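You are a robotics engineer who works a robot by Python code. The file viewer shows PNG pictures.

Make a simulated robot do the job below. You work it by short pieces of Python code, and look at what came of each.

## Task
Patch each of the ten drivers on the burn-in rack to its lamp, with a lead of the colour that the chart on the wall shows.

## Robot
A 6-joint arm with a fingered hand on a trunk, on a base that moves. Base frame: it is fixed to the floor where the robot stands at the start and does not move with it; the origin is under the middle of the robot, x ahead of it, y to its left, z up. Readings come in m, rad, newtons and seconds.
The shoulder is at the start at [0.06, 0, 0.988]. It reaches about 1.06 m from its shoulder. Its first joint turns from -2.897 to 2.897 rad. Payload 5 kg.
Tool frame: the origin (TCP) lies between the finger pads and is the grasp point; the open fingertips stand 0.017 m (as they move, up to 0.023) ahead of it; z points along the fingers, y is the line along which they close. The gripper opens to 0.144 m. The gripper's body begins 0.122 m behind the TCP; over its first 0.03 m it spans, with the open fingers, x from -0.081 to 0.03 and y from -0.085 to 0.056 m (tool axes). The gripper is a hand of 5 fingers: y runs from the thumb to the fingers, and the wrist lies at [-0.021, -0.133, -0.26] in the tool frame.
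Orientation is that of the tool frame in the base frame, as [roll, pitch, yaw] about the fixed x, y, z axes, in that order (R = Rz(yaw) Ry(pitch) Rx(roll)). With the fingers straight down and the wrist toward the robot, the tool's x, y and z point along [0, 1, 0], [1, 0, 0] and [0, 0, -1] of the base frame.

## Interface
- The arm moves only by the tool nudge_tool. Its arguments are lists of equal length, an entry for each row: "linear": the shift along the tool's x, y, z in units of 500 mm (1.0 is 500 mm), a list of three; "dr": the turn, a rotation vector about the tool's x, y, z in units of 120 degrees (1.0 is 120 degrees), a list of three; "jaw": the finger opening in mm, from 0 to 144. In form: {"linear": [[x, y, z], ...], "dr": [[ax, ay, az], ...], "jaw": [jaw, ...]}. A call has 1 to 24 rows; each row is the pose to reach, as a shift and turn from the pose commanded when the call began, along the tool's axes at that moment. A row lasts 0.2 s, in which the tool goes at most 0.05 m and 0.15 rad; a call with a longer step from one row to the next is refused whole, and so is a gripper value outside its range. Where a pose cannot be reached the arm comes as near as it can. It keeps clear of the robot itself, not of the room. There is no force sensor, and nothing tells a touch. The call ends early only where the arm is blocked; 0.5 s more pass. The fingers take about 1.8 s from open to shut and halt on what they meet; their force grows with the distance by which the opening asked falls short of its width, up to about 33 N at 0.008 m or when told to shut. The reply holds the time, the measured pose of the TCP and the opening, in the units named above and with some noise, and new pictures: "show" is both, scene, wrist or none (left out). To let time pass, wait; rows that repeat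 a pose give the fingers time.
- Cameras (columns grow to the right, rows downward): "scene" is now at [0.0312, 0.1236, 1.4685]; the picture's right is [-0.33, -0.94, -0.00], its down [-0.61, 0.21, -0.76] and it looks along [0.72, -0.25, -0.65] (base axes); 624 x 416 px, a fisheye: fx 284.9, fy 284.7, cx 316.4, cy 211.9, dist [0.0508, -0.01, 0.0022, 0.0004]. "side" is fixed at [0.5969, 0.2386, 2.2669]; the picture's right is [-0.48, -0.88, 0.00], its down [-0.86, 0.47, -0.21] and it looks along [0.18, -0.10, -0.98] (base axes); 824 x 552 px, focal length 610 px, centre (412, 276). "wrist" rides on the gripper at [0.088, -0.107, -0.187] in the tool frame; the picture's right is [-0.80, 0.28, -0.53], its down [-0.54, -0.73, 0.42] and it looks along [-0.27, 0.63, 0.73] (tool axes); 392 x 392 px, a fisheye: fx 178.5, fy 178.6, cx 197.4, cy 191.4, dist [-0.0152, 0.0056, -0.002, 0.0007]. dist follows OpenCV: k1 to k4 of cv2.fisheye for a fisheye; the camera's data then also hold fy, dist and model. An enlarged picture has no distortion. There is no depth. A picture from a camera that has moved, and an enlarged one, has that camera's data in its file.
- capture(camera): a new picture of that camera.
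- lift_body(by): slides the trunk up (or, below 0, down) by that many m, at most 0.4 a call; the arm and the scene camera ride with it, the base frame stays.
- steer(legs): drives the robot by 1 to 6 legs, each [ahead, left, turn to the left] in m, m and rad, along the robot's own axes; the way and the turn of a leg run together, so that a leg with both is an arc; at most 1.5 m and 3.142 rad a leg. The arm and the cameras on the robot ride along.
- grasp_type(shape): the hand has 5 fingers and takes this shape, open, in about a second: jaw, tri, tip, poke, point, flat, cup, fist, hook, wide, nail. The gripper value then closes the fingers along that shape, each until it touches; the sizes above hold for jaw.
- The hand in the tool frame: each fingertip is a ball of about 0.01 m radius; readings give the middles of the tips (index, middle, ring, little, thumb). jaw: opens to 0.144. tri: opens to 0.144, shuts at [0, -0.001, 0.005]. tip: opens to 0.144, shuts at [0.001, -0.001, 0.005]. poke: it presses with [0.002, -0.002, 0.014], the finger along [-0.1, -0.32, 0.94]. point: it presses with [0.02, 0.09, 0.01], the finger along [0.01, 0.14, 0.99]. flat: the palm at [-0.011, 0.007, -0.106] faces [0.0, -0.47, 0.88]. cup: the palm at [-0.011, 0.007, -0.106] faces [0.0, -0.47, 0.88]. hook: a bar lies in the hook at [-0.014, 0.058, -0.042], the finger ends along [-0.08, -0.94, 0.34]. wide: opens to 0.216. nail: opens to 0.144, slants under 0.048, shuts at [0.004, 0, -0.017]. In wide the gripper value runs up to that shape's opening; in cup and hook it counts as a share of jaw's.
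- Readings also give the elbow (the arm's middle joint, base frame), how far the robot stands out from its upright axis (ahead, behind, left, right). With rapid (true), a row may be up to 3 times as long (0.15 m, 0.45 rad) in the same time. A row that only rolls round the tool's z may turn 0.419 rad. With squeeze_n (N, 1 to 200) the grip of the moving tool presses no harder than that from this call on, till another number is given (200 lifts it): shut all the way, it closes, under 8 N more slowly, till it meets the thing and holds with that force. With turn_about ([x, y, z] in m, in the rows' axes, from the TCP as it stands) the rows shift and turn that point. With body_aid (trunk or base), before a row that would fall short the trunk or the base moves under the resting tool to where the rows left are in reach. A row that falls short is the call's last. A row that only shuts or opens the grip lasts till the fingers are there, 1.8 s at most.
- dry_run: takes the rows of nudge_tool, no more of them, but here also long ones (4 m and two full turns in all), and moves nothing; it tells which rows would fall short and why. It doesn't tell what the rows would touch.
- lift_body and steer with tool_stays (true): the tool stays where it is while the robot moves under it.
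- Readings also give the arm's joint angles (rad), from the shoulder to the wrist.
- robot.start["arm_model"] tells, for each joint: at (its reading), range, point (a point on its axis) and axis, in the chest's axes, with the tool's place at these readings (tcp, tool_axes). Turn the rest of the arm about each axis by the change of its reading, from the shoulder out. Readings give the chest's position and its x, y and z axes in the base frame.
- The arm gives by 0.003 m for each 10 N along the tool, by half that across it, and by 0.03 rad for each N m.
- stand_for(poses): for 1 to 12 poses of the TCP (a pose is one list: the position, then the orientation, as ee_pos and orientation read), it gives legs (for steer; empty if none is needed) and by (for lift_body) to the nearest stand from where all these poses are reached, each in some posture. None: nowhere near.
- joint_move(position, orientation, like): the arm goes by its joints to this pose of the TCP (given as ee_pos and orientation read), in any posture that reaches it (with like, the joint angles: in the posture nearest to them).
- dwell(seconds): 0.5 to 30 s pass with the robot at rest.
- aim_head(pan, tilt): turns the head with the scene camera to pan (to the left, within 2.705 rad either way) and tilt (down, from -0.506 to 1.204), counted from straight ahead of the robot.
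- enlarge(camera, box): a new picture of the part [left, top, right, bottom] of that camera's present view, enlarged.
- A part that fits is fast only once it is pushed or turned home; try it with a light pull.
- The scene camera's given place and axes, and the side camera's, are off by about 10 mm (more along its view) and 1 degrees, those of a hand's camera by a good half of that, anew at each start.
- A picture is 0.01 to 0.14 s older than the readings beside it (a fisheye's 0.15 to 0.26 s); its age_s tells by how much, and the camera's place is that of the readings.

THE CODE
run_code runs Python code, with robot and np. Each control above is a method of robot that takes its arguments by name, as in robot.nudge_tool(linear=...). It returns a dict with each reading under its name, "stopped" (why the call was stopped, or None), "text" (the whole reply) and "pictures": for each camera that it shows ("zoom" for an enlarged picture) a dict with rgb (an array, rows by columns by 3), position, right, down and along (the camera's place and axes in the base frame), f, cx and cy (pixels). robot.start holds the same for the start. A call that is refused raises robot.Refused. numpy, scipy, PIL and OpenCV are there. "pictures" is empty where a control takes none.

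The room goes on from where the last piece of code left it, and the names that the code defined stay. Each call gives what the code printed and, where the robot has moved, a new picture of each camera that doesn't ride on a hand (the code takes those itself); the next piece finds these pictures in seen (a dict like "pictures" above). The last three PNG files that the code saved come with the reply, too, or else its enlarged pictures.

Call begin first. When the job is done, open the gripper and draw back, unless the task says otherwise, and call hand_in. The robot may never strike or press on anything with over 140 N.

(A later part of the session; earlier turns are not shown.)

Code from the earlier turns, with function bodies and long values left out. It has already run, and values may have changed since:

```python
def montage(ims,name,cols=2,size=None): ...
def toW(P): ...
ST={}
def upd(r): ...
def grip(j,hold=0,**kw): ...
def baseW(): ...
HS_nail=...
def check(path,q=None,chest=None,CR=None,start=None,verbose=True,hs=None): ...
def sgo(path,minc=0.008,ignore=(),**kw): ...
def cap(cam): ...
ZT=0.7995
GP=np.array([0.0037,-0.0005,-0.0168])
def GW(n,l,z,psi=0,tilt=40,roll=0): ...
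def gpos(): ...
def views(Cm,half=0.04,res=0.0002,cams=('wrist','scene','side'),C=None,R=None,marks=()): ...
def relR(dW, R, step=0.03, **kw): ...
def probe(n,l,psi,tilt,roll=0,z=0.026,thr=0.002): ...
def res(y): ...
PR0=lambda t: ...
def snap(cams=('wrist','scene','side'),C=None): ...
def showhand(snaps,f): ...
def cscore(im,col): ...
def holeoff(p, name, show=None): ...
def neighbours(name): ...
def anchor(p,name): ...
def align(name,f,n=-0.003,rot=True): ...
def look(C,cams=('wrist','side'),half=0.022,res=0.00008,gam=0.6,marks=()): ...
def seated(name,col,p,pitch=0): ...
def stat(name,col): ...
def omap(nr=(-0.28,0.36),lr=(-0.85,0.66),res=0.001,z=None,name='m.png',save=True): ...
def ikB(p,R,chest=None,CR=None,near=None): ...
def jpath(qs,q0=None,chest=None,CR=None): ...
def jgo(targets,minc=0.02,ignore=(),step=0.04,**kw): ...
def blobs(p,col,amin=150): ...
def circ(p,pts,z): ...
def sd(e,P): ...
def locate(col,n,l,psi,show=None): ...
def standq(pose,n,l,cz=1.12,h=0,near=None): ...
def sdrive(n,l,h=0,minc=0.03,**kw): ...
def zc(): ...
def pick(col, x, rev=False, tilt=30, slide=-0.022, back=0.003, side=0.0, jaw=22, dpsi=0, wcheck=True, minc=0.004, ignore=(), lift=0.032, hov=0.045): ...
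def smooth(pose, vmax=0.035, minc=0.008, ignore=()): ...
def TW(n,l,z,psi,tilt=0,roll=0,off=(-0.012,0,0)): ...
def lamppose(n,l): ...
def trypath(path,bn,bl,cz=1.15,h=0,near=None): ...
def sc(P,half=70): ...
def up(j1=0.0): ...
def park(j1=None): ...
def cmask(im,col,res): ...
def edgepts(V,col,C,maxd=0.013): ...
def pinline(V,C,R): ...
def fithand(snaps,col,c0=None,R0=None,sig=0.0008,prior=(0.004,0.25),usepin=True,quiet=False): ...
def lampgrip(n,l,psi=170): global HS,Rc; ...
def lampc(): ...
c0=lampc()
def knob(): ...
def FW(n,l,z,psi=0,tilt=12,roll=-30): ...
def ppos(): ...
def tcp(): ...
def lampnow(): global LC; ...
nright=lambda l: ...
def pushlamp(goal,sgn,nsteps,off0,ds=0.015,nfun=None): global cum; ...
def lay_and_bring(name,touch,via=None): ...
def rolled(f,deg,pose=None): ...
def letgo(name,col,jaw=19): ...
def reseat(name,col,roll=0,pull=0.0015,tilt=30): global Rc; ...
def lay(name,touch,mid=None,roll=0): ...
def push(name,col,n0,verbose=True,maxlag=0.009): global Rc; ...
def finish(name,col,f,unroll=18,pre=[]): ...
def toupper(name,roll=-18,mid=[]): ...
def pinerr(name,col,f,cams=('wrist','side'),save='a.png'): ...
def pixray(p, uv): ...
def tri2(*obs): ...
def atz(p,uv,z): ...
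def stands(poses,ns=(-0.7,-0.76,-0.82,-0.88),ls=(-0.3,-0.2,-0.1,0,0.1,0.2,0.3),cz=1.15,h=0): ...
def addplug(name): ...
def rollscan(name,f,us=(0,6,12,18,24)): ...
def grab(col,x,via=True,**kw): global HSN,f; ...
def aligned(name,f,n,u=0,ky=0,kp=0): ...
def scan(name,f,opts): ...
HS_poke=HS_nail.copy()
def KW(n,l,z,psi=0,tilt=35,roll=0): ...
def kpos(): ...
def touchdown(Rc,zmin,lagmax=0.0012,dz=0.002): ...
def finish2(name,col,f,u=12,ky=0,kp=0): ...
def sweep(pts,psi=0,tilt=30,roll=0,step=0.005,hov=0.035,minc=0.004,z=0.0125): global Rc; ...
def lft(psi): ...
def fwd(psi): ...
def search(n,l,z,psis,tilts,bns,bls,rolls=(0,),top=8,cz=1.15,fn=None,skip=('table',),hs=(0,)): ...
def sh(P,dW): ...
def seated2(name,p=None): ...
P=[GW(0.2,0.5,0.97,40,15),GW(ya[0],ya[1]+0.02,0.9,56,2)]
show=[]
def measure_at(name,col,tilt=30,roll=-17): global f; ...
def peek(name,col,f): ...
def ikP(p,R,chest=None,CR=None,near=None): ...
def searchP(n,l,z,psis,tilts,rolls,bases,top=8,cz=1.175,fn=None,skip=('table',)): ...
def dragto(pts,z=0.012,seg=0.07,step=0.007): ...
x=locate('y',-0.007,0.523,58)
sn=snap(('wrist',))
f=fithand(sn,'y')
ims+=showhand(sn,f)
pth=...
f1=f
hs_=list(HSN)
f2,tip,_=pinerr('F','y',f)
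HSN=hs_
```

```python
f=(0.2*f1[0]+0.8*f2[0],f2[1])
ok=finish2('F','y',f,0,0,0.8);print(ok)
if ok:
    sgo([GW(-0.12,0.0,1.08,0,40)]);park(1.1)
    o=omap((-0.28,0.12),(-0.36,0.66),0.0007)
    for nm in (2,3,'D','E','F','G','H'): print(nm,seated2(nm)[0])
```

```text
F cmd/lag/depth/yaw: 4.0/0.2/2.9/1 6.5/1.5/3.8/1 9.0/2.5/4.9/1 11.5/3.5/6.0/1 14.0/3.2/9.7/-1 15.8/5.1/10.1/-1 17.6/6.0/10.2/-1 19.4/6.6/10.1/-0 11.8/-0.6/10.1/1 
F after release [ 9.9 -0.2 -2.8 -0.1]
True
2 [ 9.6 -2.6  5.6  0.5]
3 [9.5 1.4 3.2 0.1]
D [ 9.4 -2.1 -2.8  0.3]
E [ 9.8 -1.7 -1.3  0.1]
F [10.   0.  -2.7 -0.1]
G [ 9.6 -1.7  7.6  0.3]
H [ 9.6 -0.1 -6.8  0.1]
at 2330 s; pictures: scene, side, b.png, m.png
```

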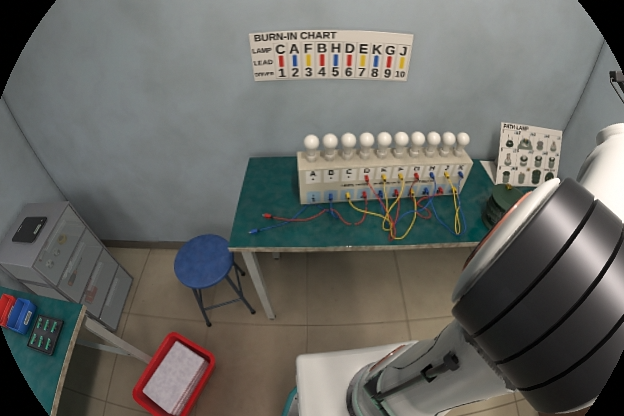

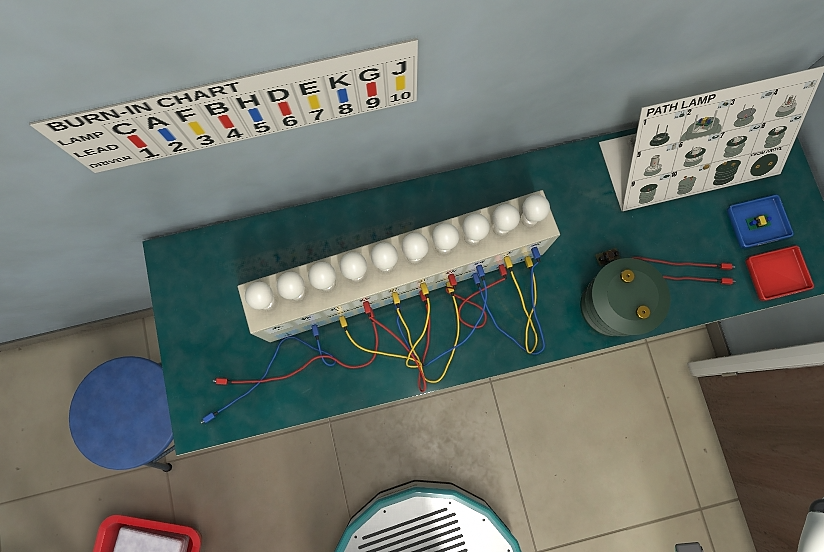

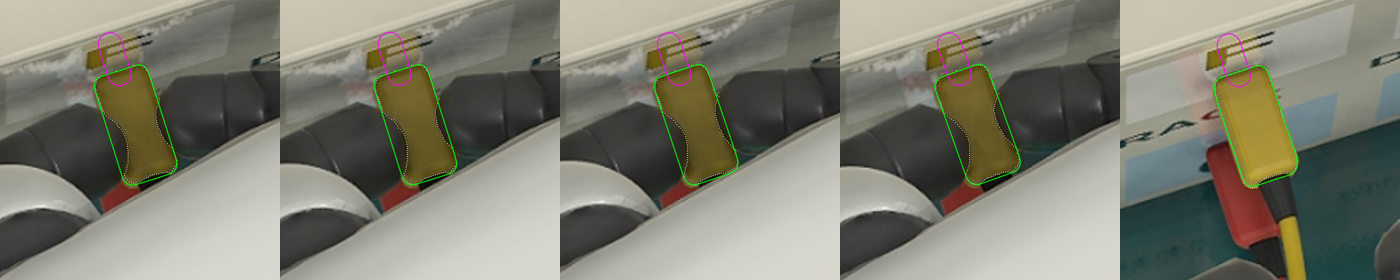

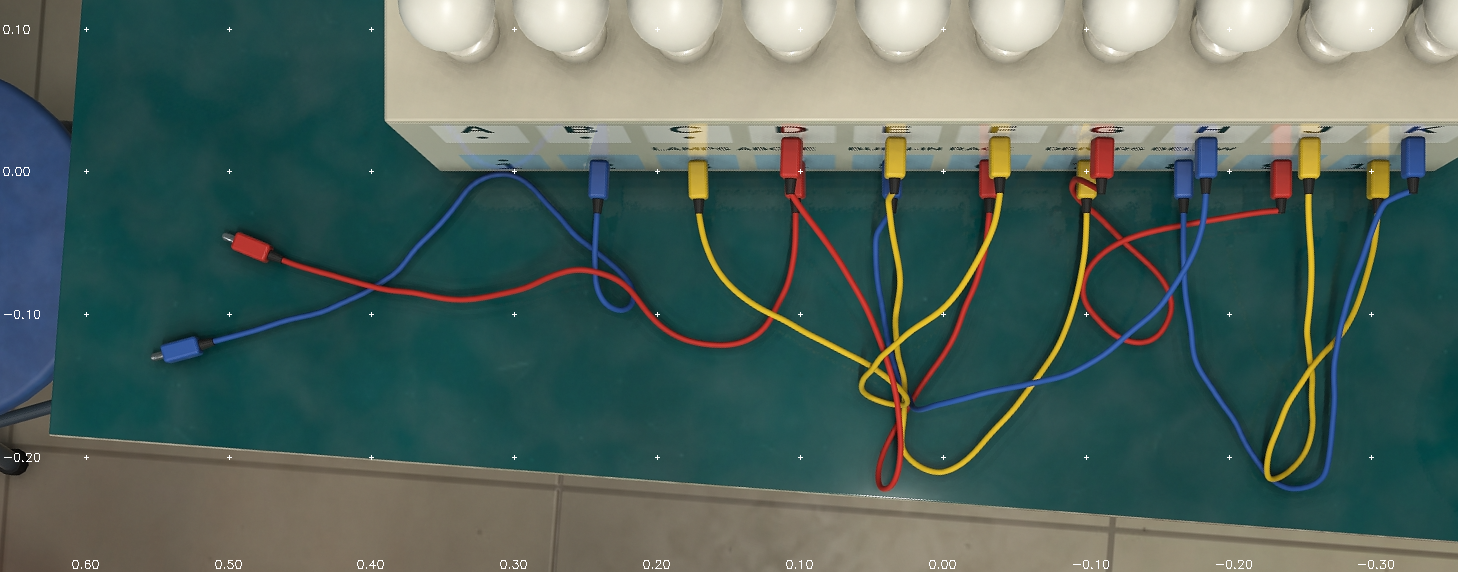

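```python
x=locate('r',-0.053,0.485,69);print(x)
up(0.0);sdrive(-0.79,0.36)
jgo([GW(-0.13,0.46,1.06,30,45),GW(x[0]-0.02,x[1]-0.02,0.93,x[3],32)])
ims=pick('r',x,tilt=30,slide=0,back=0.0045)
sn=snap(('wrist','side'));f=fithand(sn,'r');HSN=list(sn);ims+=showhand(sn,f)
montage(ims,'b.png',cols=3)
sgo([GW(-0.09,0.44,0.9,60,31)],step=0.015)
jgo([GW(-0.15,0.34,1.02,20,42),GW(-0.13,0.25,1.0,3,36)],step=0.02)
measure_at('B','r')
scan('B',f,[(8,0,0),(14,0,0)])
```

```text
[-0.0531  0.4833  0.806  67.1704  0.1882]
wrist-side diff mm [ 0.6 -0.1] 0.5 res 0.14
land 0.0137 down 0.0119 xy err [0.5 0. ] rot [-0.003  0.002  0.002]
gap 0.0124 0.007
in hand(2 views): ctr(a,left,up) [ 3.8  1.4 -2.3] roll,pitchdown,yawleft [-2.5  0.8  1.9] offs [ 0.4 -0.5] pins [(0.0, 5.2), (-0.3, 5.2)]
in hand(2 views): ctr(a,left,up) [ 4.9  0.4 -4.4] roll,pitchdown,yawleft [-1.2 -1.   2. ] offs [ 0.  -0.2] pins [(0.0, 2.8), (0.2, 8.4)]
anchored tip rel. hole (n,l,z) mm [-11.   -0.1  -0.4] axis yaw/pitch-up deg [2.3 0.4]
(8, 0, 0) {'rack': (0.007, 'h0')}
(14, 0, 0) {'rack': (0.007, 'h0')}
at 2364 s; pictures: scene, side, b.png, a.png
```

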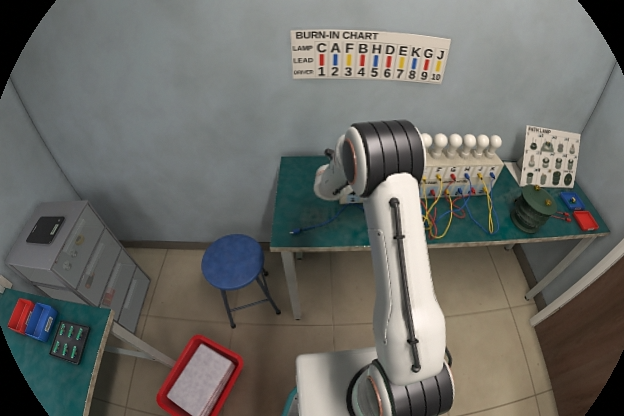

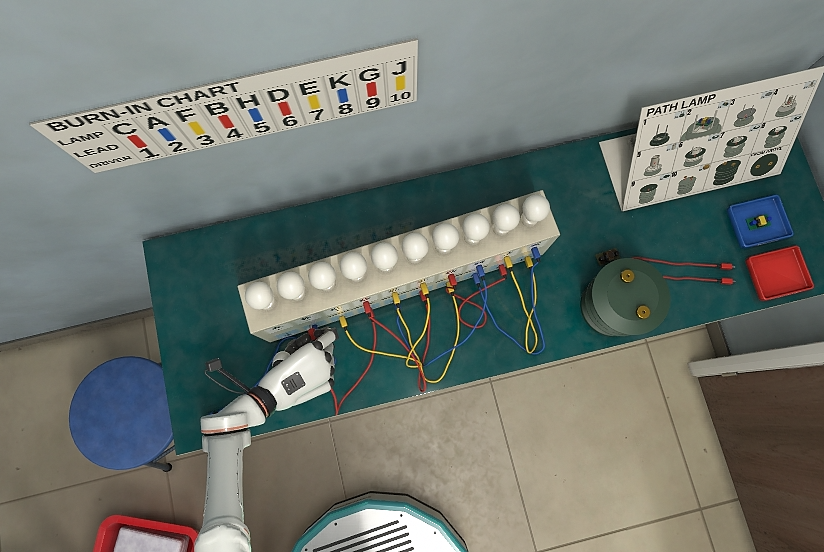

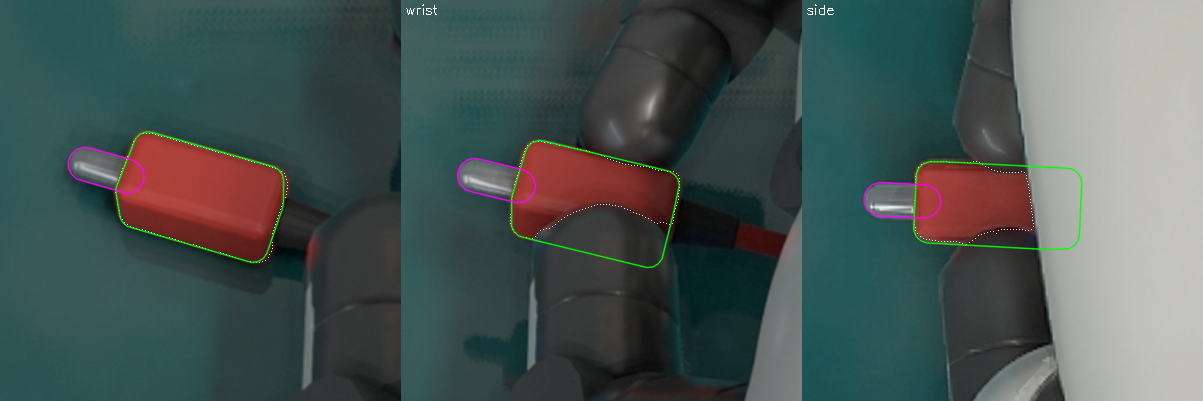

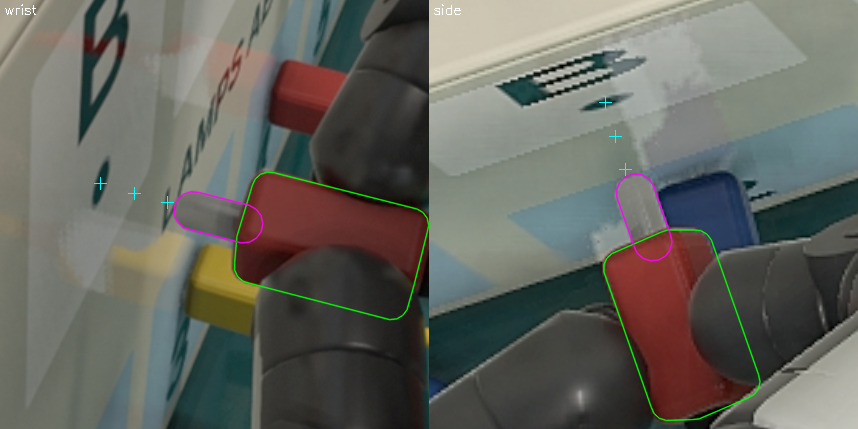

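```python
ok=finish2('B','r',f,15,0,0);print(ok)
if ok:
    sgo([GW(-0.12,0.25,1.08,0,40)]);park(1.1)
    o=omap((-0.32,0.12),(-0.9,0.66),0.001)
    ra=locate('r',-0.167,-0.762,-108);rb=locate('r',-0.2,-0.748,-108);print(ra,rb)
```

```text
B cmd/lag/depth/yaw: 4.0/1.9/3.7/-0 6.5/3.8/4.8/-0 9.0/3.6/5.8/-0 11.5/3.6/8.7/0 14.0/4.2/10.2/-0 15.8/5.7/10.2/-0 17.6/6.3/10.1/1 19.4/7.6/10.1/1 10.8/0.2/10.1/1 
B after release [10.   0.4  4.6  0.3]
True
[  -0.1672   -0.7602    0.806  -111.5445    0.2203] [  -0.2014   -0.746     0.806  -111.668     0.2125]
at 2383 s; pictures: scene, side, b.png, m.png
```

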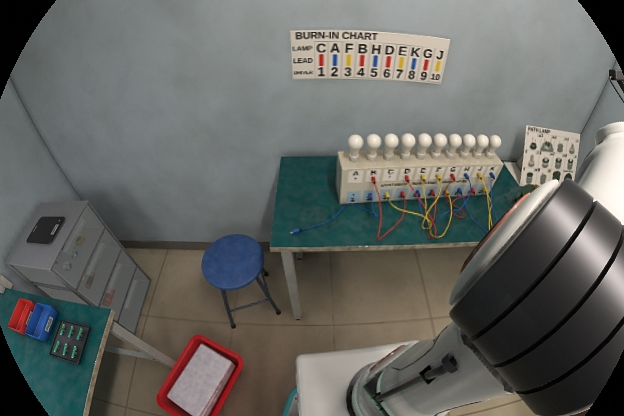

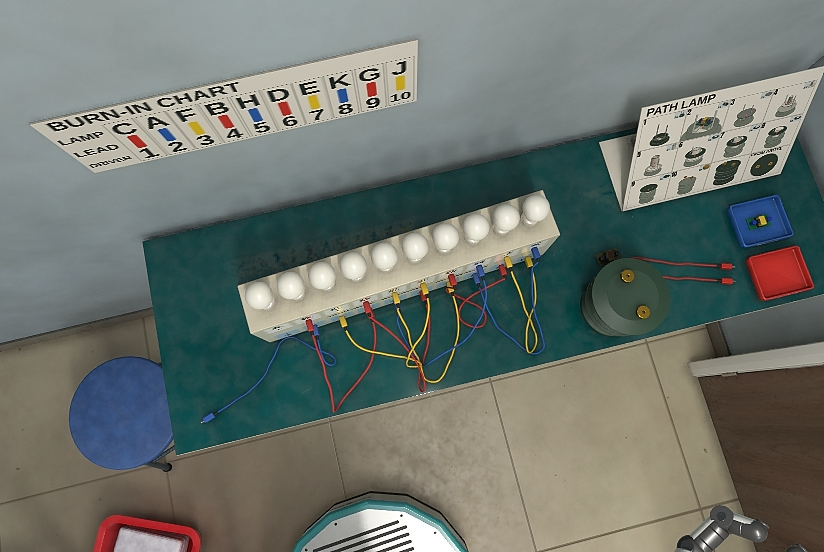

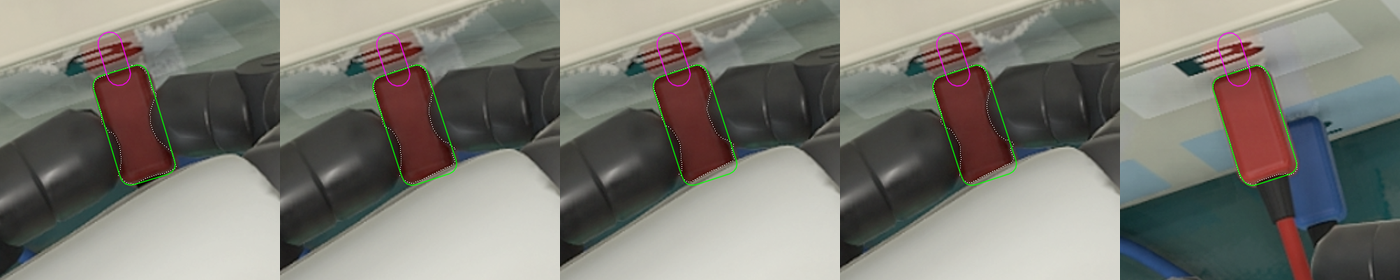

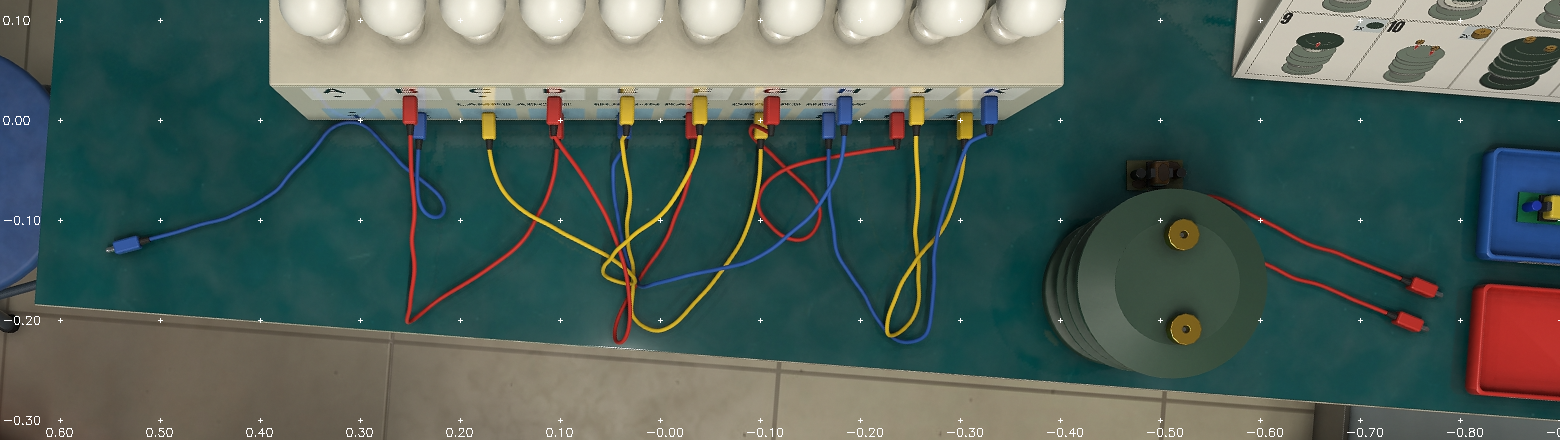

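```python
c=(ra[:2]+rb[:2])/2;tg=rb[:2]+0.027*lft(68.4);print(c,tg)
HS=HS_poke
r=search(c[0],c[1],ZT+0.012,[30,50,68],[10,20,30],[-0.75,-0.85],[-0.6,-0.45],top=5,fn=KW)
HS=HS_nail
r=search(tg[0],tg[1],0.811,[50,60,68],[5,12,20],[-0.75,-0.85],[-0.6,-0.45],top=8)
```

```text
[-0.1843 -0.7531] [-0.2265 -0.7361]
(68, 10, 0, -0.75, -0.45, 0, 'trays', (0.028, 'h13'), np.float64(0.41))
(68, 10, 0, -0.85, -0.45, 0, 'trays', (0.028, 'h1'), np.float64(0.32))
(30, 10, 0, -0.85, -0.6, 0, 'trays', (0.023, 'h1'), np.float64(0.46))
(68, 10, 0, -0.75, -0.6, 0, 'trays', (0.028, 'h1'), np.float64(0.29))
(30, 10, 0, -0.75, -0.45, 0, 'trays', (0.023, 'h1'), np.float64(0.32))
(68, 5, 0, -0.75, -0.45, 0, 'trays', (0.012, 'h13'), np.float64(0.39))
(50, 5, 0, -0.85, -0.6, 0, 'trays', (0.013, 'h13'), np.float64(0.35))
(50, 5, 0, -0.75, -0.45, 0, 'trays', (0.013, 'h13'), np.float64(0.34))
(60, 5, 0, -0.75, -0.45, 0, 'trays', (0.012, 'h13'), np.float64(0.36))
(60, 5, 0, -0.85, -0.6, 0, 'trays', (0.012, 'h13'), np.float64(0.29))
(68, 5, 0, -0.85, -0.6, 0, 'trays', (0.012, 'h13'), np.float64(0.27))
(60, 12, 0, -0.75, -0.45, 0, 'trays', (0.005, 'h13'), np.float64(0.42))
(50, 12, 0, -0.75, -0.45, 0, 'trays', (0.006, 'h13'), np.float64(0.37))
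at 2383 s; pictures: none, as the robot has not moved
```

```python
up(0);sdrive(-0.82,-0.2);sdrive(-0.78,-0.48);print(baseW())
upd(robot.grasp_type(shape='poke'));HS=HS_poke
jgo([KW(-0.2,-0.72,1.15,30,40)])
P=[KW(-0.2,-0.745,0.95,60,12)]
r=check(P)
try: sgo(P,step=0.025)
except Exception as e: jgo(P)
c0=c+0.022*fwd(68.4)
sweep([c0,c+0.002*fwd(68.4),c+0.002*fwd(68.4)+0.028*lft(68.4)],psi=60,tilt=10,minc=0.01)
sgo([KW(-0.3,-0.74,0.93,60,12)])
upd(robot.grasp_type(shape='nail'));HS=HS_nail;grip(22,squeeze_n=8)
show=[];rb=locate('r',*tg,-108,show);ra=locate('r',-0.167,-0.762,-108,show);print(ra,rb);montage(show,'a.png',cols=2)
```

```text
[-0.7822 -0.4778  0.4653]
Traceback (most recent call last):
  File "code223", line 3, in <module>
    jgo([KW(-0.2,-0.72,1.15,30,40)])
    ~~~^^^^^^^^^^^^^^^^^^^^^^^^^^^^^
  File "code43", line 28, in jgo
    if q is None: raise RuntimeError('no ik')
                  ^^^^^^^^^^^^^^^^^^^^^^^^^^^
RuntimeError: no ik
at 2394 s; pictures: scene, side
```

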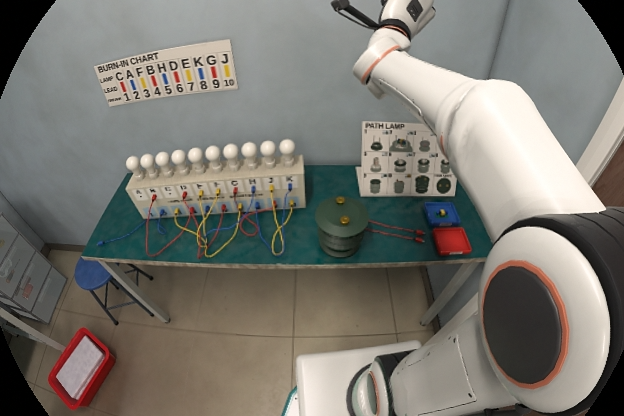

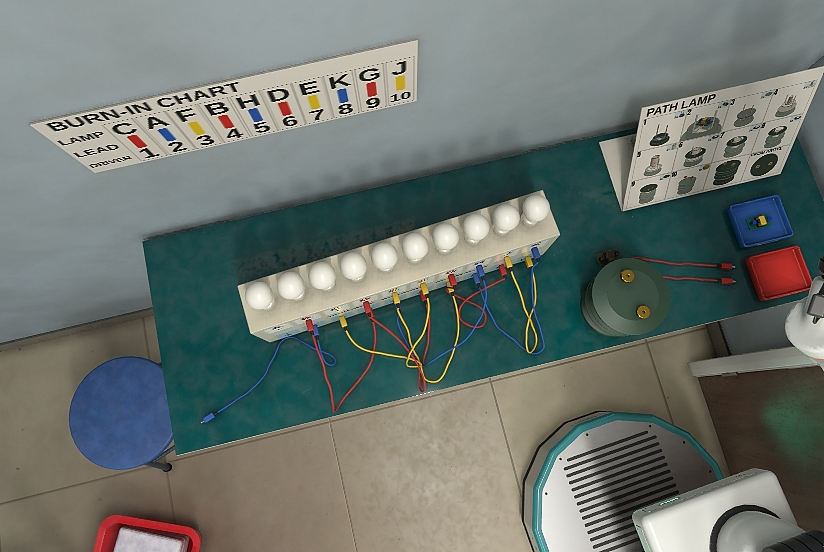

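```python
for z in (0.88,0.92,0.96):
    q=ikB(*KW(c0[0] if 'c0' in globals() and len(np.atleast_1d(c0))==2 else -0.18,-0.735,z,60,10),near=np.array([0.5,0.6,0,1.8,-1.0,-0.6,1.5]));print(z,None if q is None else q.round(2))
c0=c+0.022*fwd(68.4)
q=ikB(*KW(*c0,0.89,60,10),near=np.array([0.5,0.6,0,1.8,-1.0,-0.6,1.5]))
qm=q.copy();qm[1]=0.1;qm[3]=q[3]+0.05
pp,w=jpath([qm,q]);print(q.round(2),{k:v for k,v in w.items() if v[0]<0.1})
```

```text
0.88 [ 0.59  0.45  0.    2.08 -1.34 -0.2   1.5 ]
0.92 [ 0.59  0.36  0.    2.08 -1.84 -0.21  2.01]
0.96 [ 0.59  0.28  0.    2.06 -2.21 -0.26  2.42]
[ 0.58  0.43  0.    2.07 -1.47 -0.19  1.64] {'table': (0.08, 'h0'), 'trays': (0.08, 'h0')}
at 2394 s; pictures: none, as the robot has not moved
```

```python
HS=HS_nail
for bn,bl in ((-0.78,-0.48),(-0.78,-0.38),(-0.74,-0.33),(-0.8,-0.3),(-0.72,-0.25)):
    trypath([GW(-0.2,-0.74,0.95,62,10),GW(-0.226,-0.736,0.811,62,3),GW(-0.226,-0.736,0.9,62,10),GW(-0.2,-0.72,1.05,50,35),GW(-0.18,-0.7,1.2,25,55),GW(-0.18,-0.68,1.35,5,60)],bn,bl,near=np.array([0.5,0.6,0,1.8,-1.0,-0.6,1.5]))
HS=HS_poke
```

```text
(-0.78, -0.48, 1.15) [ 0.61  0.34  2.09 -1.84 -0.26  1.99] ik True jump 1.33 lim [2.14 1.1  0.26 1.02 2.29 0.07] j6 0.45 {'table': (-0.0, 'h0'), 'trays': (0.014, 'h13')}
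(-0.78, -0.38, 1.15) [ 0.77  0.48  1.88 -2.   -0.41  2.11] ik False jump 0.46 lim [1.99 1.23 0.44 0.   2.14 0.  ] j6 -0.17 {'table': (-0.0, 'h0'), 'trays': (0.014, 'h13')}
(-0.74, -0.33, 1.15) [ 0.89  0.5   1.84 -1.98 -0.5   2.05] ik False jump 0.33 lim [1.86 1.22 0.46 0.4  2.03 0.  ] j6 -0.28 {'table': (-0.0, 'h0'), 'trays': (0.014, 'h13')}
(-0.8, -0.3, 1.15) [ 0.84  0.64  1.61 -2.14 -0.53  2.28] ik False jump 0.36 lim [1.92 1.24 0.65 0.27 2.05 0.  ] j6 -0.24 {'table': (-0.0, 'h0'), 'trays': (0.014, 'h13')}
(-0.72, -0.25, 1.15) [ 1.    0.62  1.64 -2.06 -0.64  2.13] ik False jump 0.2 lim [1.76 1.26 0.61 0.78 1.9  0.  ] j6 -0.38 {'table': (-0.0, 'h0'), 'trays': (0.014, 'h13')}
at 2394 s; pictures: none, as the robot has not moved
```

```python
sdrive(-0.78,-0.38)
q=ikB(*KW(*c0,0.89,60,10),near=np.array([0.77,0.48,0,1.88,-2.0,-0.4,2.1]));qm=q.copy();qm[1]=0.1;print(q.round(2))
jgo([qm,q])
sweep([c0,c+0.002*fwd(68.4),c+0.002*fwd(68.4)+0.028*lft(68.4)],psi=60,tilt=10,minc=0.01)
sgo([KW(-0.32,-0.74,0.88,55,12)]);print(ST['q'])
upd(robot.grasp_type(shape='nail'));HS=HS_nail;grip(22,squeeze_n=8)
show=[];rb=locate('r',*tg,-108,show);ra=locate('r',-0.167,-0.762,-108,show);print(ra,rb);montage(show,'a.png',cols=2)
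```

```text
[ 0.74  0.54  0.    1.88 -1.85 -0.32  1.96]
sweep end [-0.2091 -0.7413  0.0124]
[ 0.976  0.37   0.     2.206 -1.44  -0.433  1.48 ]
[  -0.1672   -0.7602    0.806  -111.5589    0.2281] None
at 2419 s; pictures: scene, side, a.png
```

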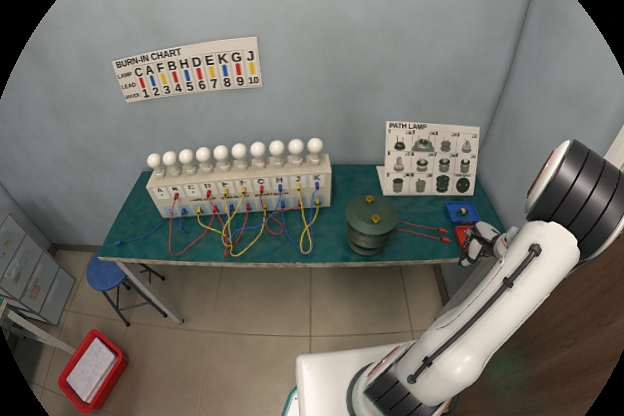

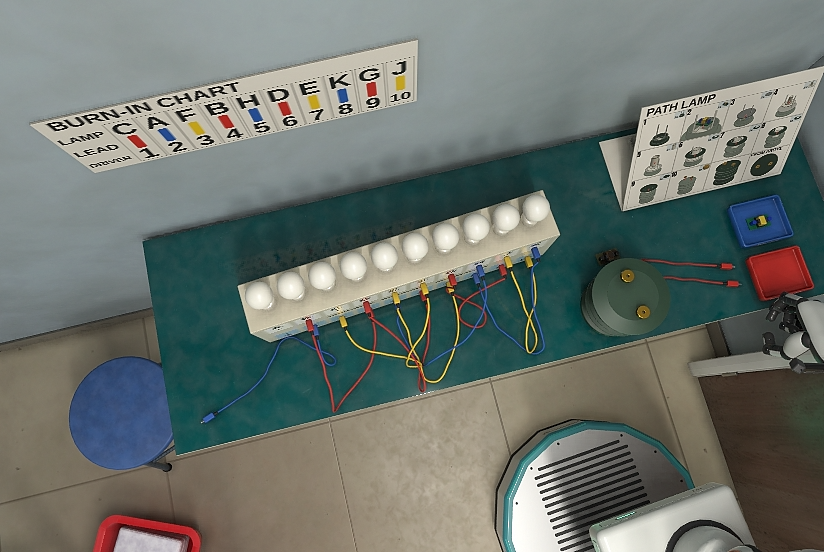

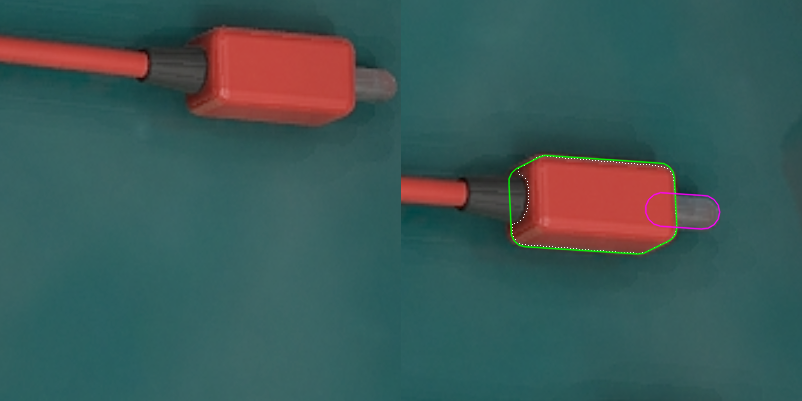

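```python
print(atz(cap('side'),(733,283.5),0.806))
g=atz(cap('side'),(733,283.5),0.806)
rb=locate('r',g[0],g[1],-110);print(ra,rb,(rb[:2]-ra[:2])@lft(68.4),(rb[:2]-ra[:2])@fwd(68.4))
o=omap((-0.32,0.0),(-0.9,-0.4),0.0006)
```

```text
[-0.2115 -0.7586  0.806 ]
[  -0.1672   -0.7602    0.806  -111.5589    0.2281] [  -0.2119   -0.7566    0.806  -111.5011    0.2179] 0.042881850964572754 -0.013095577053559543
at 2419 s; pictures: m.png
```

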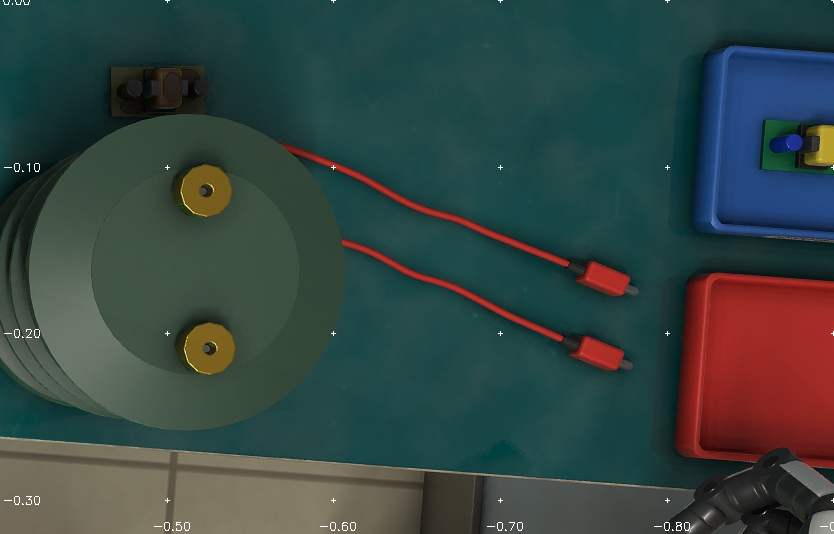

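```python
sgo([GW(rb[0],rb[1]+0.005,0.88,65,4)],step=0.02)
ims=pick('r',rb,rev=True,tilt=2,slide=0,back=-0.002,side=0.002,jaw=22,dpsi=-3,wcheck=False,minc=0.008)
ims+=look(ST['p']+ST['R']@GP,cams=('wrist',),half=0.04,res=0.0002)
montage(ims,'a.png',cols=1);print(ST['q'])
qs=[];q=ST['q']
for P in [GW(-0.21,-0.74,0.93,30,12),GW(-0.2,-0.72,1.03,5,30),GW(-0.2,-0.7,1.2,0,52),GW(-0.21,-0.69,1.32,0,58)]:
    q=ikB(*P,near=q);print(None if q is None else q.round(2));qs.append(q)
    if q is None: break
```

```text
land 0.0137 down 0.0122 xy err [1.5 0.4] rot [-0.011 -0.005 -0.006]
gap 0.0108 0.0083
[ 0.766  0.667  0.     1.89  -1.36  -0.264  1.232]
[ 0.65  0.42  0.    2.03  1.77 -0.1  -1.27]
[ 0.55  0.19  0.    2.16  1.71 -0.3  -0.55]
[ 0.55 -0.14  0.    2.24  1.59 -0.23 -0.23]
[ 0.55 -0.3   0.    2.14  2.46 -0.28 -1.04]
at 2427 s; pictures: scene, side, a.png
```

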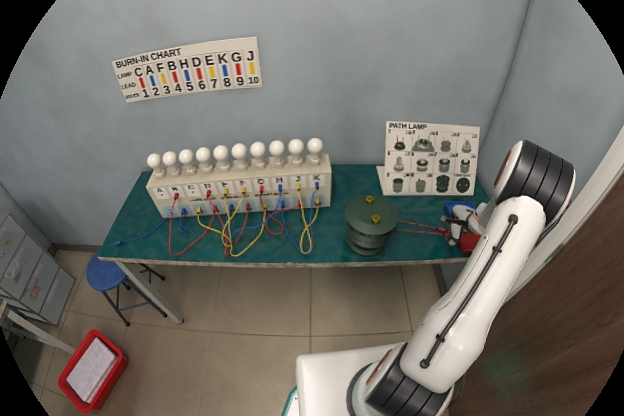

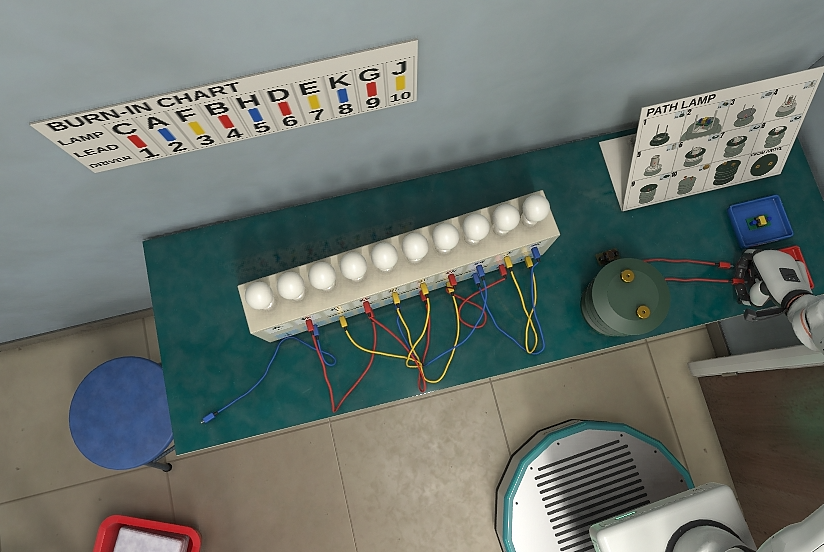

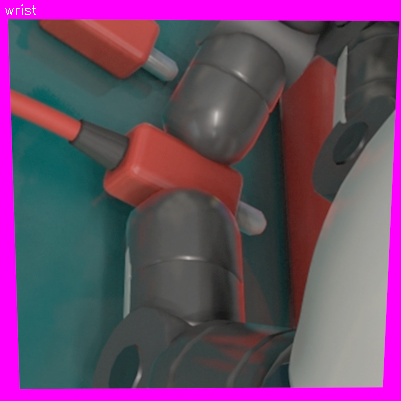

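```python
sgo([GW(-0.21,-0.75,0.89,62,6)],step=0.012)
qa=ikB(*GW(-0.2,-0.72,1.03,5,30),near=np.array([0.55,0.19,0,2.16,1.71,-0.3,-0.55]));qa2=ikB(*GW(-0.2,-0.7,1.2,0,55),near=qa)
pp,w=jpath([qa,qa2]);print({k:v for k,v in w.items() if v[0]<0.06});print(np.array([toW(p+R@GP) for p,R in pp[::5]]).round(3))
jgo([qa,qa2],step=0.02);print(ST['q'])
r=check([GW(-0.19,-0.69,1.32,0,64),GW(-0.19,-0.69,1.55,0,72)])
```

```text
{}
[[-0.205 -0.749  0.897]
 [-0.178 -0.744  0.927]
 [-0.159 -0.746  0.957]
 [-0.148 -0.751  0.984]
 [-0.146 -0.757  1.006]
 [-0.152 -0.762  1.022]
 [-0.163 -0.761  1.031]
 [-0.176 -0.754  1.034]
 [-0.19  -0.738  1.033]
 [-0.198 -0.72   1.048]
 [-0.194 -0.713  1.135]]
[ 0.552 -0.14   0.     2.276  1.194 -0.229  0.192]
ik False jump 0.32 lim [2.3  1.16 0.29 0.   2.38 1.66] j6 -0.18 {}
at 2441 s; pictures: scene, side
```

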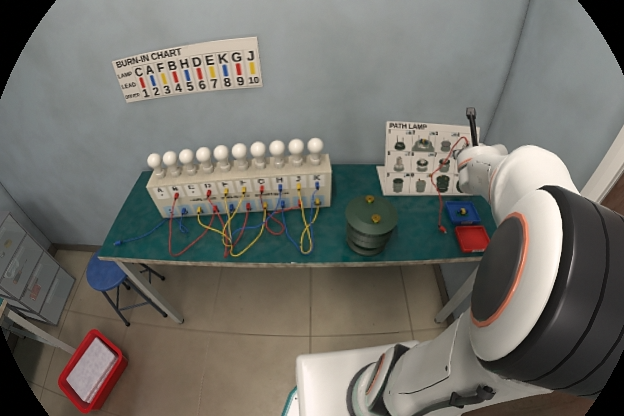

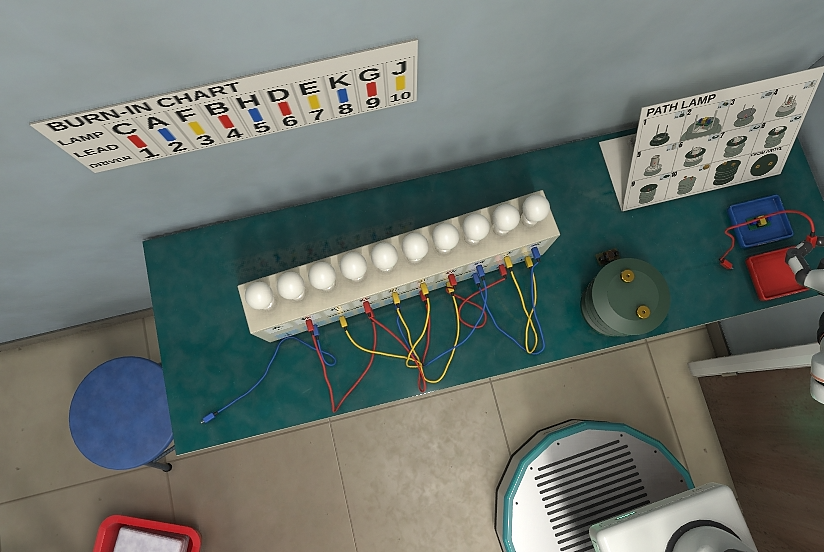

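```python
best=None
for psi,t in ((-10,62),(-20,62),(-20,70),(-10,80),(0,85)):
    print(psi,t,end=' ');r=check([GW(-0.2,-0.7,1.32,psi*0.7,(55+t)/2+2),GW(-0.2,-0.7,1.55,psi,t)])
    if r['ok'] and r['jump']<0.4 and (best is None or r['margin']>best[0]): best=(r['margin'],psi,t)
print(best)
if best:
    _,psi,t=best
    sgo([GW(-0.2,-0.7,1.32,psi*0.7,(55+t)/2+2)],step=0.012);smooth(GW(-0.2,-0.7,1.55,psi,t));upd(robot.dwell(seconds=2));print(ST['gap'])
```

```text
-10 62 ik True jump 0.24 lim [2.31 1.19 0.29 0.09 1.97 1.99] j6 -0.23 {}
-20 62 ik True jump 0.3 lim [2.31 1.22 0.29 0.28 1.75 2.34] j6 -0.23 {}
-20 70 ik True jump 0.22 lim [2.31 1.2  0.29 0.48 1.9  2.52] j6 -0.23 {}
-10 80 ik True jump 0.14 lim [2.31 1.14 0.29 0.65 2.37 2.52] j6 -0.23 {}
0 85 ik True jump 0.54 lim [2.25 1.13 0.29 0.16 2.63 1.88] j6 -0.06 {}
(0.2896300000000003, -20, 70)
0.0075
at 2451 s; pictures: scene, side
```

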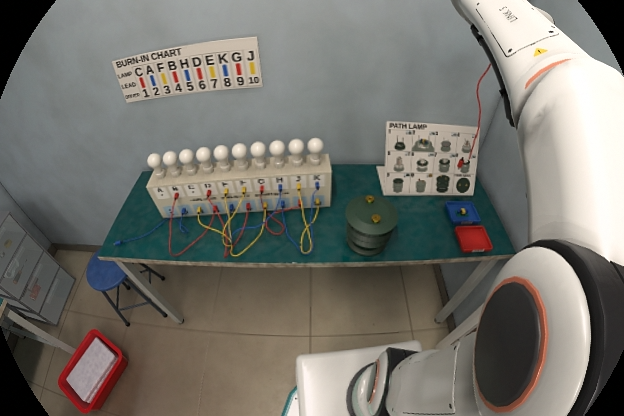

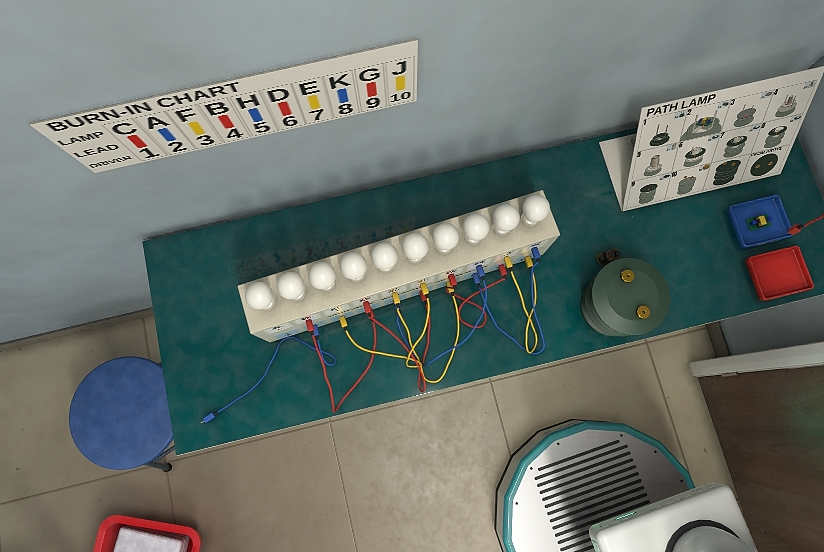

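```python
ps,pc=cap('side'),cap('scene')
hp=tri2((ps,(795,230)),(pc,(461,165)));print(hp,gpos(),hp-gpos())
assert hp[2]>1.03
smooth(GW(-0.2,-0.4,1.55,0,64));upd(robot.dwell(seconds=1))
sdrive(-0.8,0.45);print(gpos())
smooth(GW(-0.18,0.5,1.55,0,62))
sdrive(-0.66,0.45);upd(robot.dwell(seconds=6));print(gpos(),baseW())
```

```text
[-0.1584 -0.725   1.1269] [-0.2003 -0.6997  1.5485] [ 0.0419 -0.0253 -0.4216]
[-0.2168  0.4276  1.5515]
[-0.0411  0.5021  1.5507] [-0.6589  0.4512  0.0642]
at 2476 s; pictures: scene, side
```

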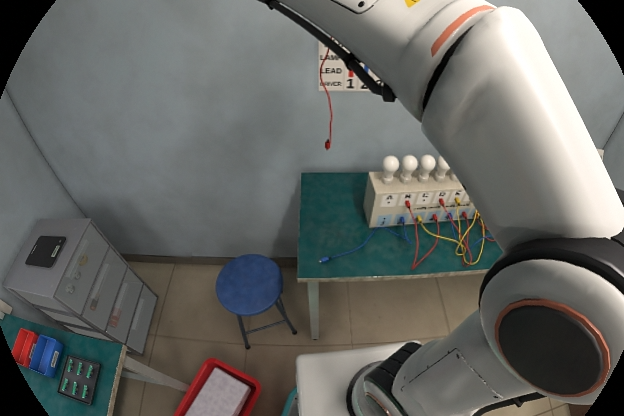

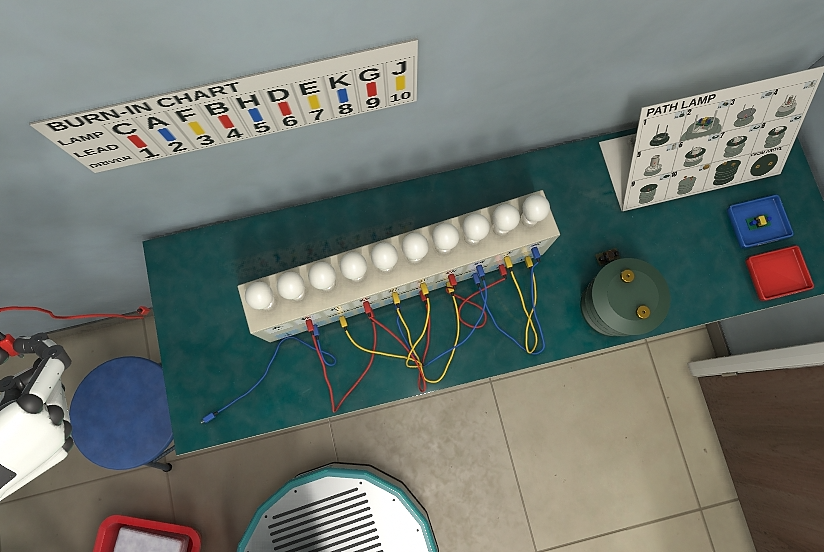

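```python
ps,pc=cap('side'),cap('scene')
hp=tri2((ps,(143,311)),(pc,(328,145)));off=hp-gpos();print(off)
hn,hl,hz=0.235-off[0],0.51-off[1],ZT+0.022-off[2]
pth=[GW(hn,hl,hz+0.04,0,60),GW(hn,hl,hz-0.006,0,60),GW(hn-0.09,hl,hz-0.05,0,56),GW(hn-0.19,0.5,hz-0.15,0,48),GW(-0.09,0.485,0.97,0,32),GW(-0.135,0.47,0.87,0,20),GW(-0.15,0.465,0.83,0,14)]
r=check([GW(0.06,hl,1.42,0,60)]+pth)
if r['ok'] and r['margin']>0.03 and r['jump']<0.4:
    smooth(GW(0.06,hl,1.42,0,60));smooth(pth[0]);upd(robot.dwell(seconds=4))
    sgo([pth[1]],step=0.01);upd(robot.dwell(seconds=1));sgo(pth[2:],step=0.015)
```

```text
[ 0.1191  0.0022 -0.4251]
ik True jump 0.08 lim [2.36 1.33 0.26 0.34 1.26 2.56] j6 -0.91 {'table': (0.019, 'h0')}
at 2503 s; pictures: scene, side
```

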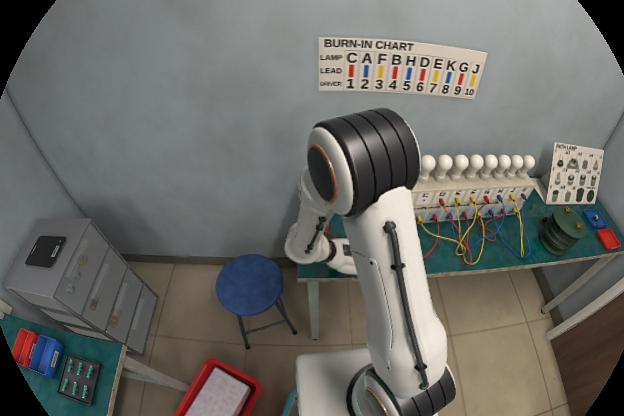

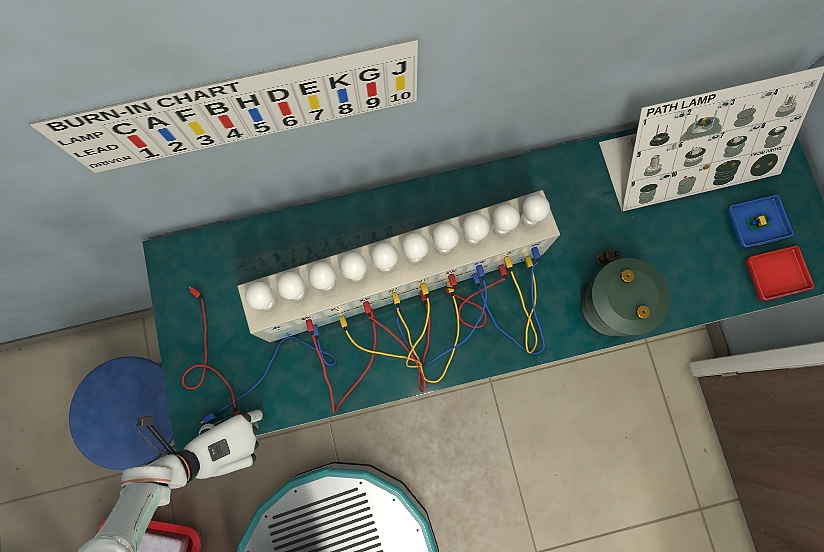

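```python
sgo([GW(-0.142,0.455,0.815,0,12)],step=0.008,ignore=('table',))
grip(26,squeeze_n=8,hold=1)
sgo([GW(-0.142,0.455,0.87,0,14),GW(-0.14,0.48,0.99,0,35)],step=0.02,ignore=('table',))
g=atz(cap('side'),(195,292),0.806);show=[];x=locate('r',g[0],g[1],28,show);print(g,x)
o=omap((-0.24,0.3),(0.25,0.66),0.0007)
```

```text
[0.1745 0.4922 0.806 ] [ 0.1725  0.4915  0.806  32.1612  0.391 ]
at 2508 s; pictures: scene, side, m.png
```

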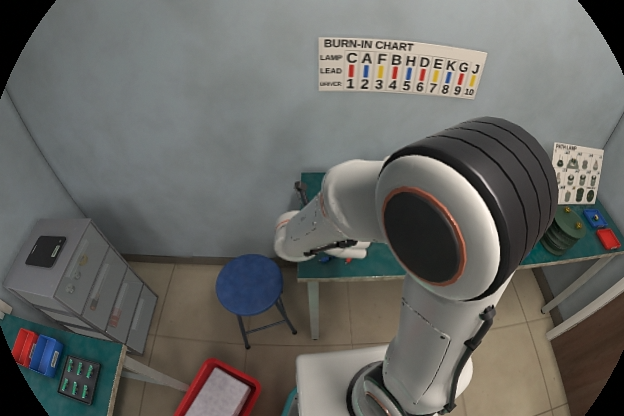

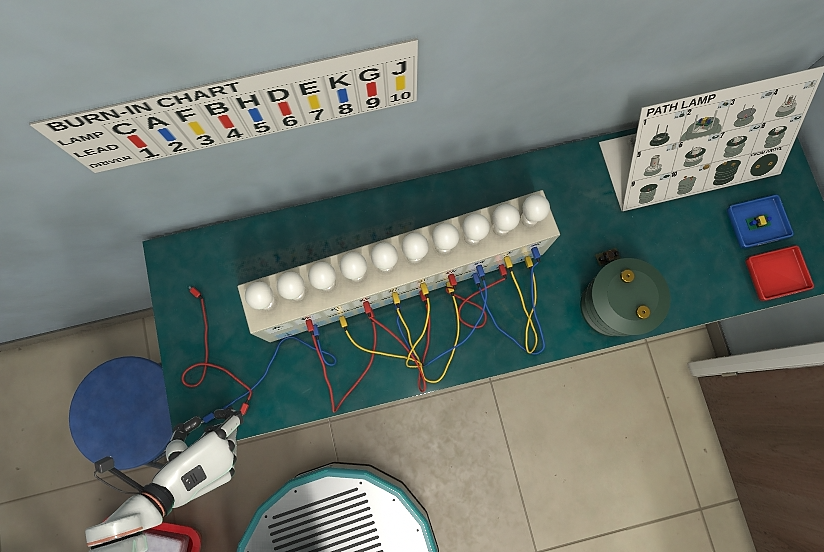

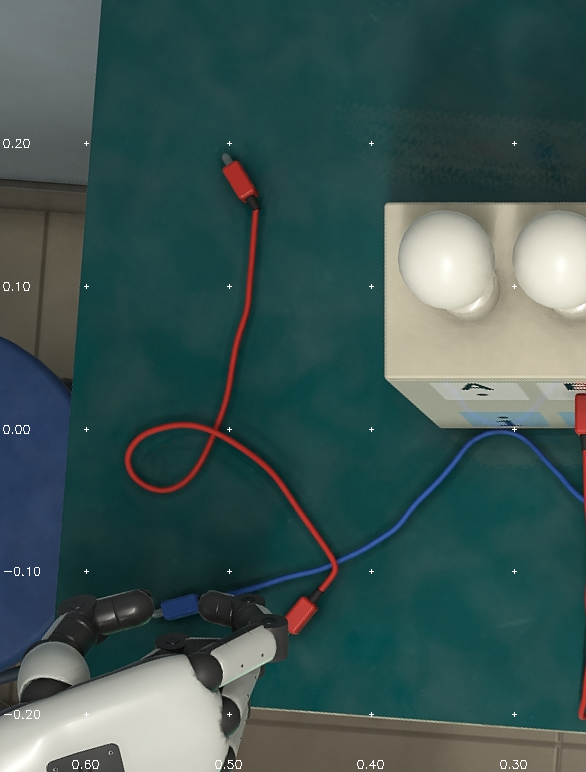

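```python
sgo([GW(-0.1,0.48,1.1,0,45)]);sdrive(-0.82,0.36);park(-0.6)
show=[];x=locate('r',-0.13,0.449,138,show);print(x)
r=search(x[0],x[1],0.811,[x[3]-10,x[3]-5],[29],[-0.82,-0.76],[0.25,0.36,0.45],top=8)
montage(show,'a.png',cols=1)
```

```text
[ -0.1308   0.4505   0.806  139.9719   0.1734]
(np.float64(129.97187027465708), 29, 0, -0.82, 0.25, 0, 'rack', (0.029, 'h20'), np.float64(0.97))
(np.float64(129.97187027465708), 29, 0, -0.82, 0.36, 0, 'rack', (0.029, 'h20'), np.float64(1.01))
(np.float64(129.97187027465708), 29, 0, -0.82, 0.45, 0, 'rack', (0.029, 'h20'), np.float64(0.97))
(np.float64(129.97187027465708), 29, 0, -0.76, 0.25, 0, 'rack', (0.029, 'h20'), np.float64(0.9))
(np.float64(129.97187027465708), 29, 0, -0.76, 0.36, 0, 'rack', (0.029, 'h20'), np.float64(0.94))
(np.float64(129.97187027465708), 29, 0, -0.76, 0.45, 0, 'rack', (0.029, 'h20'), np.float64(1.03))
(np.float64(134.97187027465708), 29, 0, -0.82, 0.25, 0, 'rack', (0.026, 'h20'), np.float64(0.98))
(np.float64(134.97187027465708), 29, 0, -0.82, 0.36, 0, 'rack', (0.026, 'h20'), np.float64(0.98))
at 2517 s; pictures: scene, side, a.png
```

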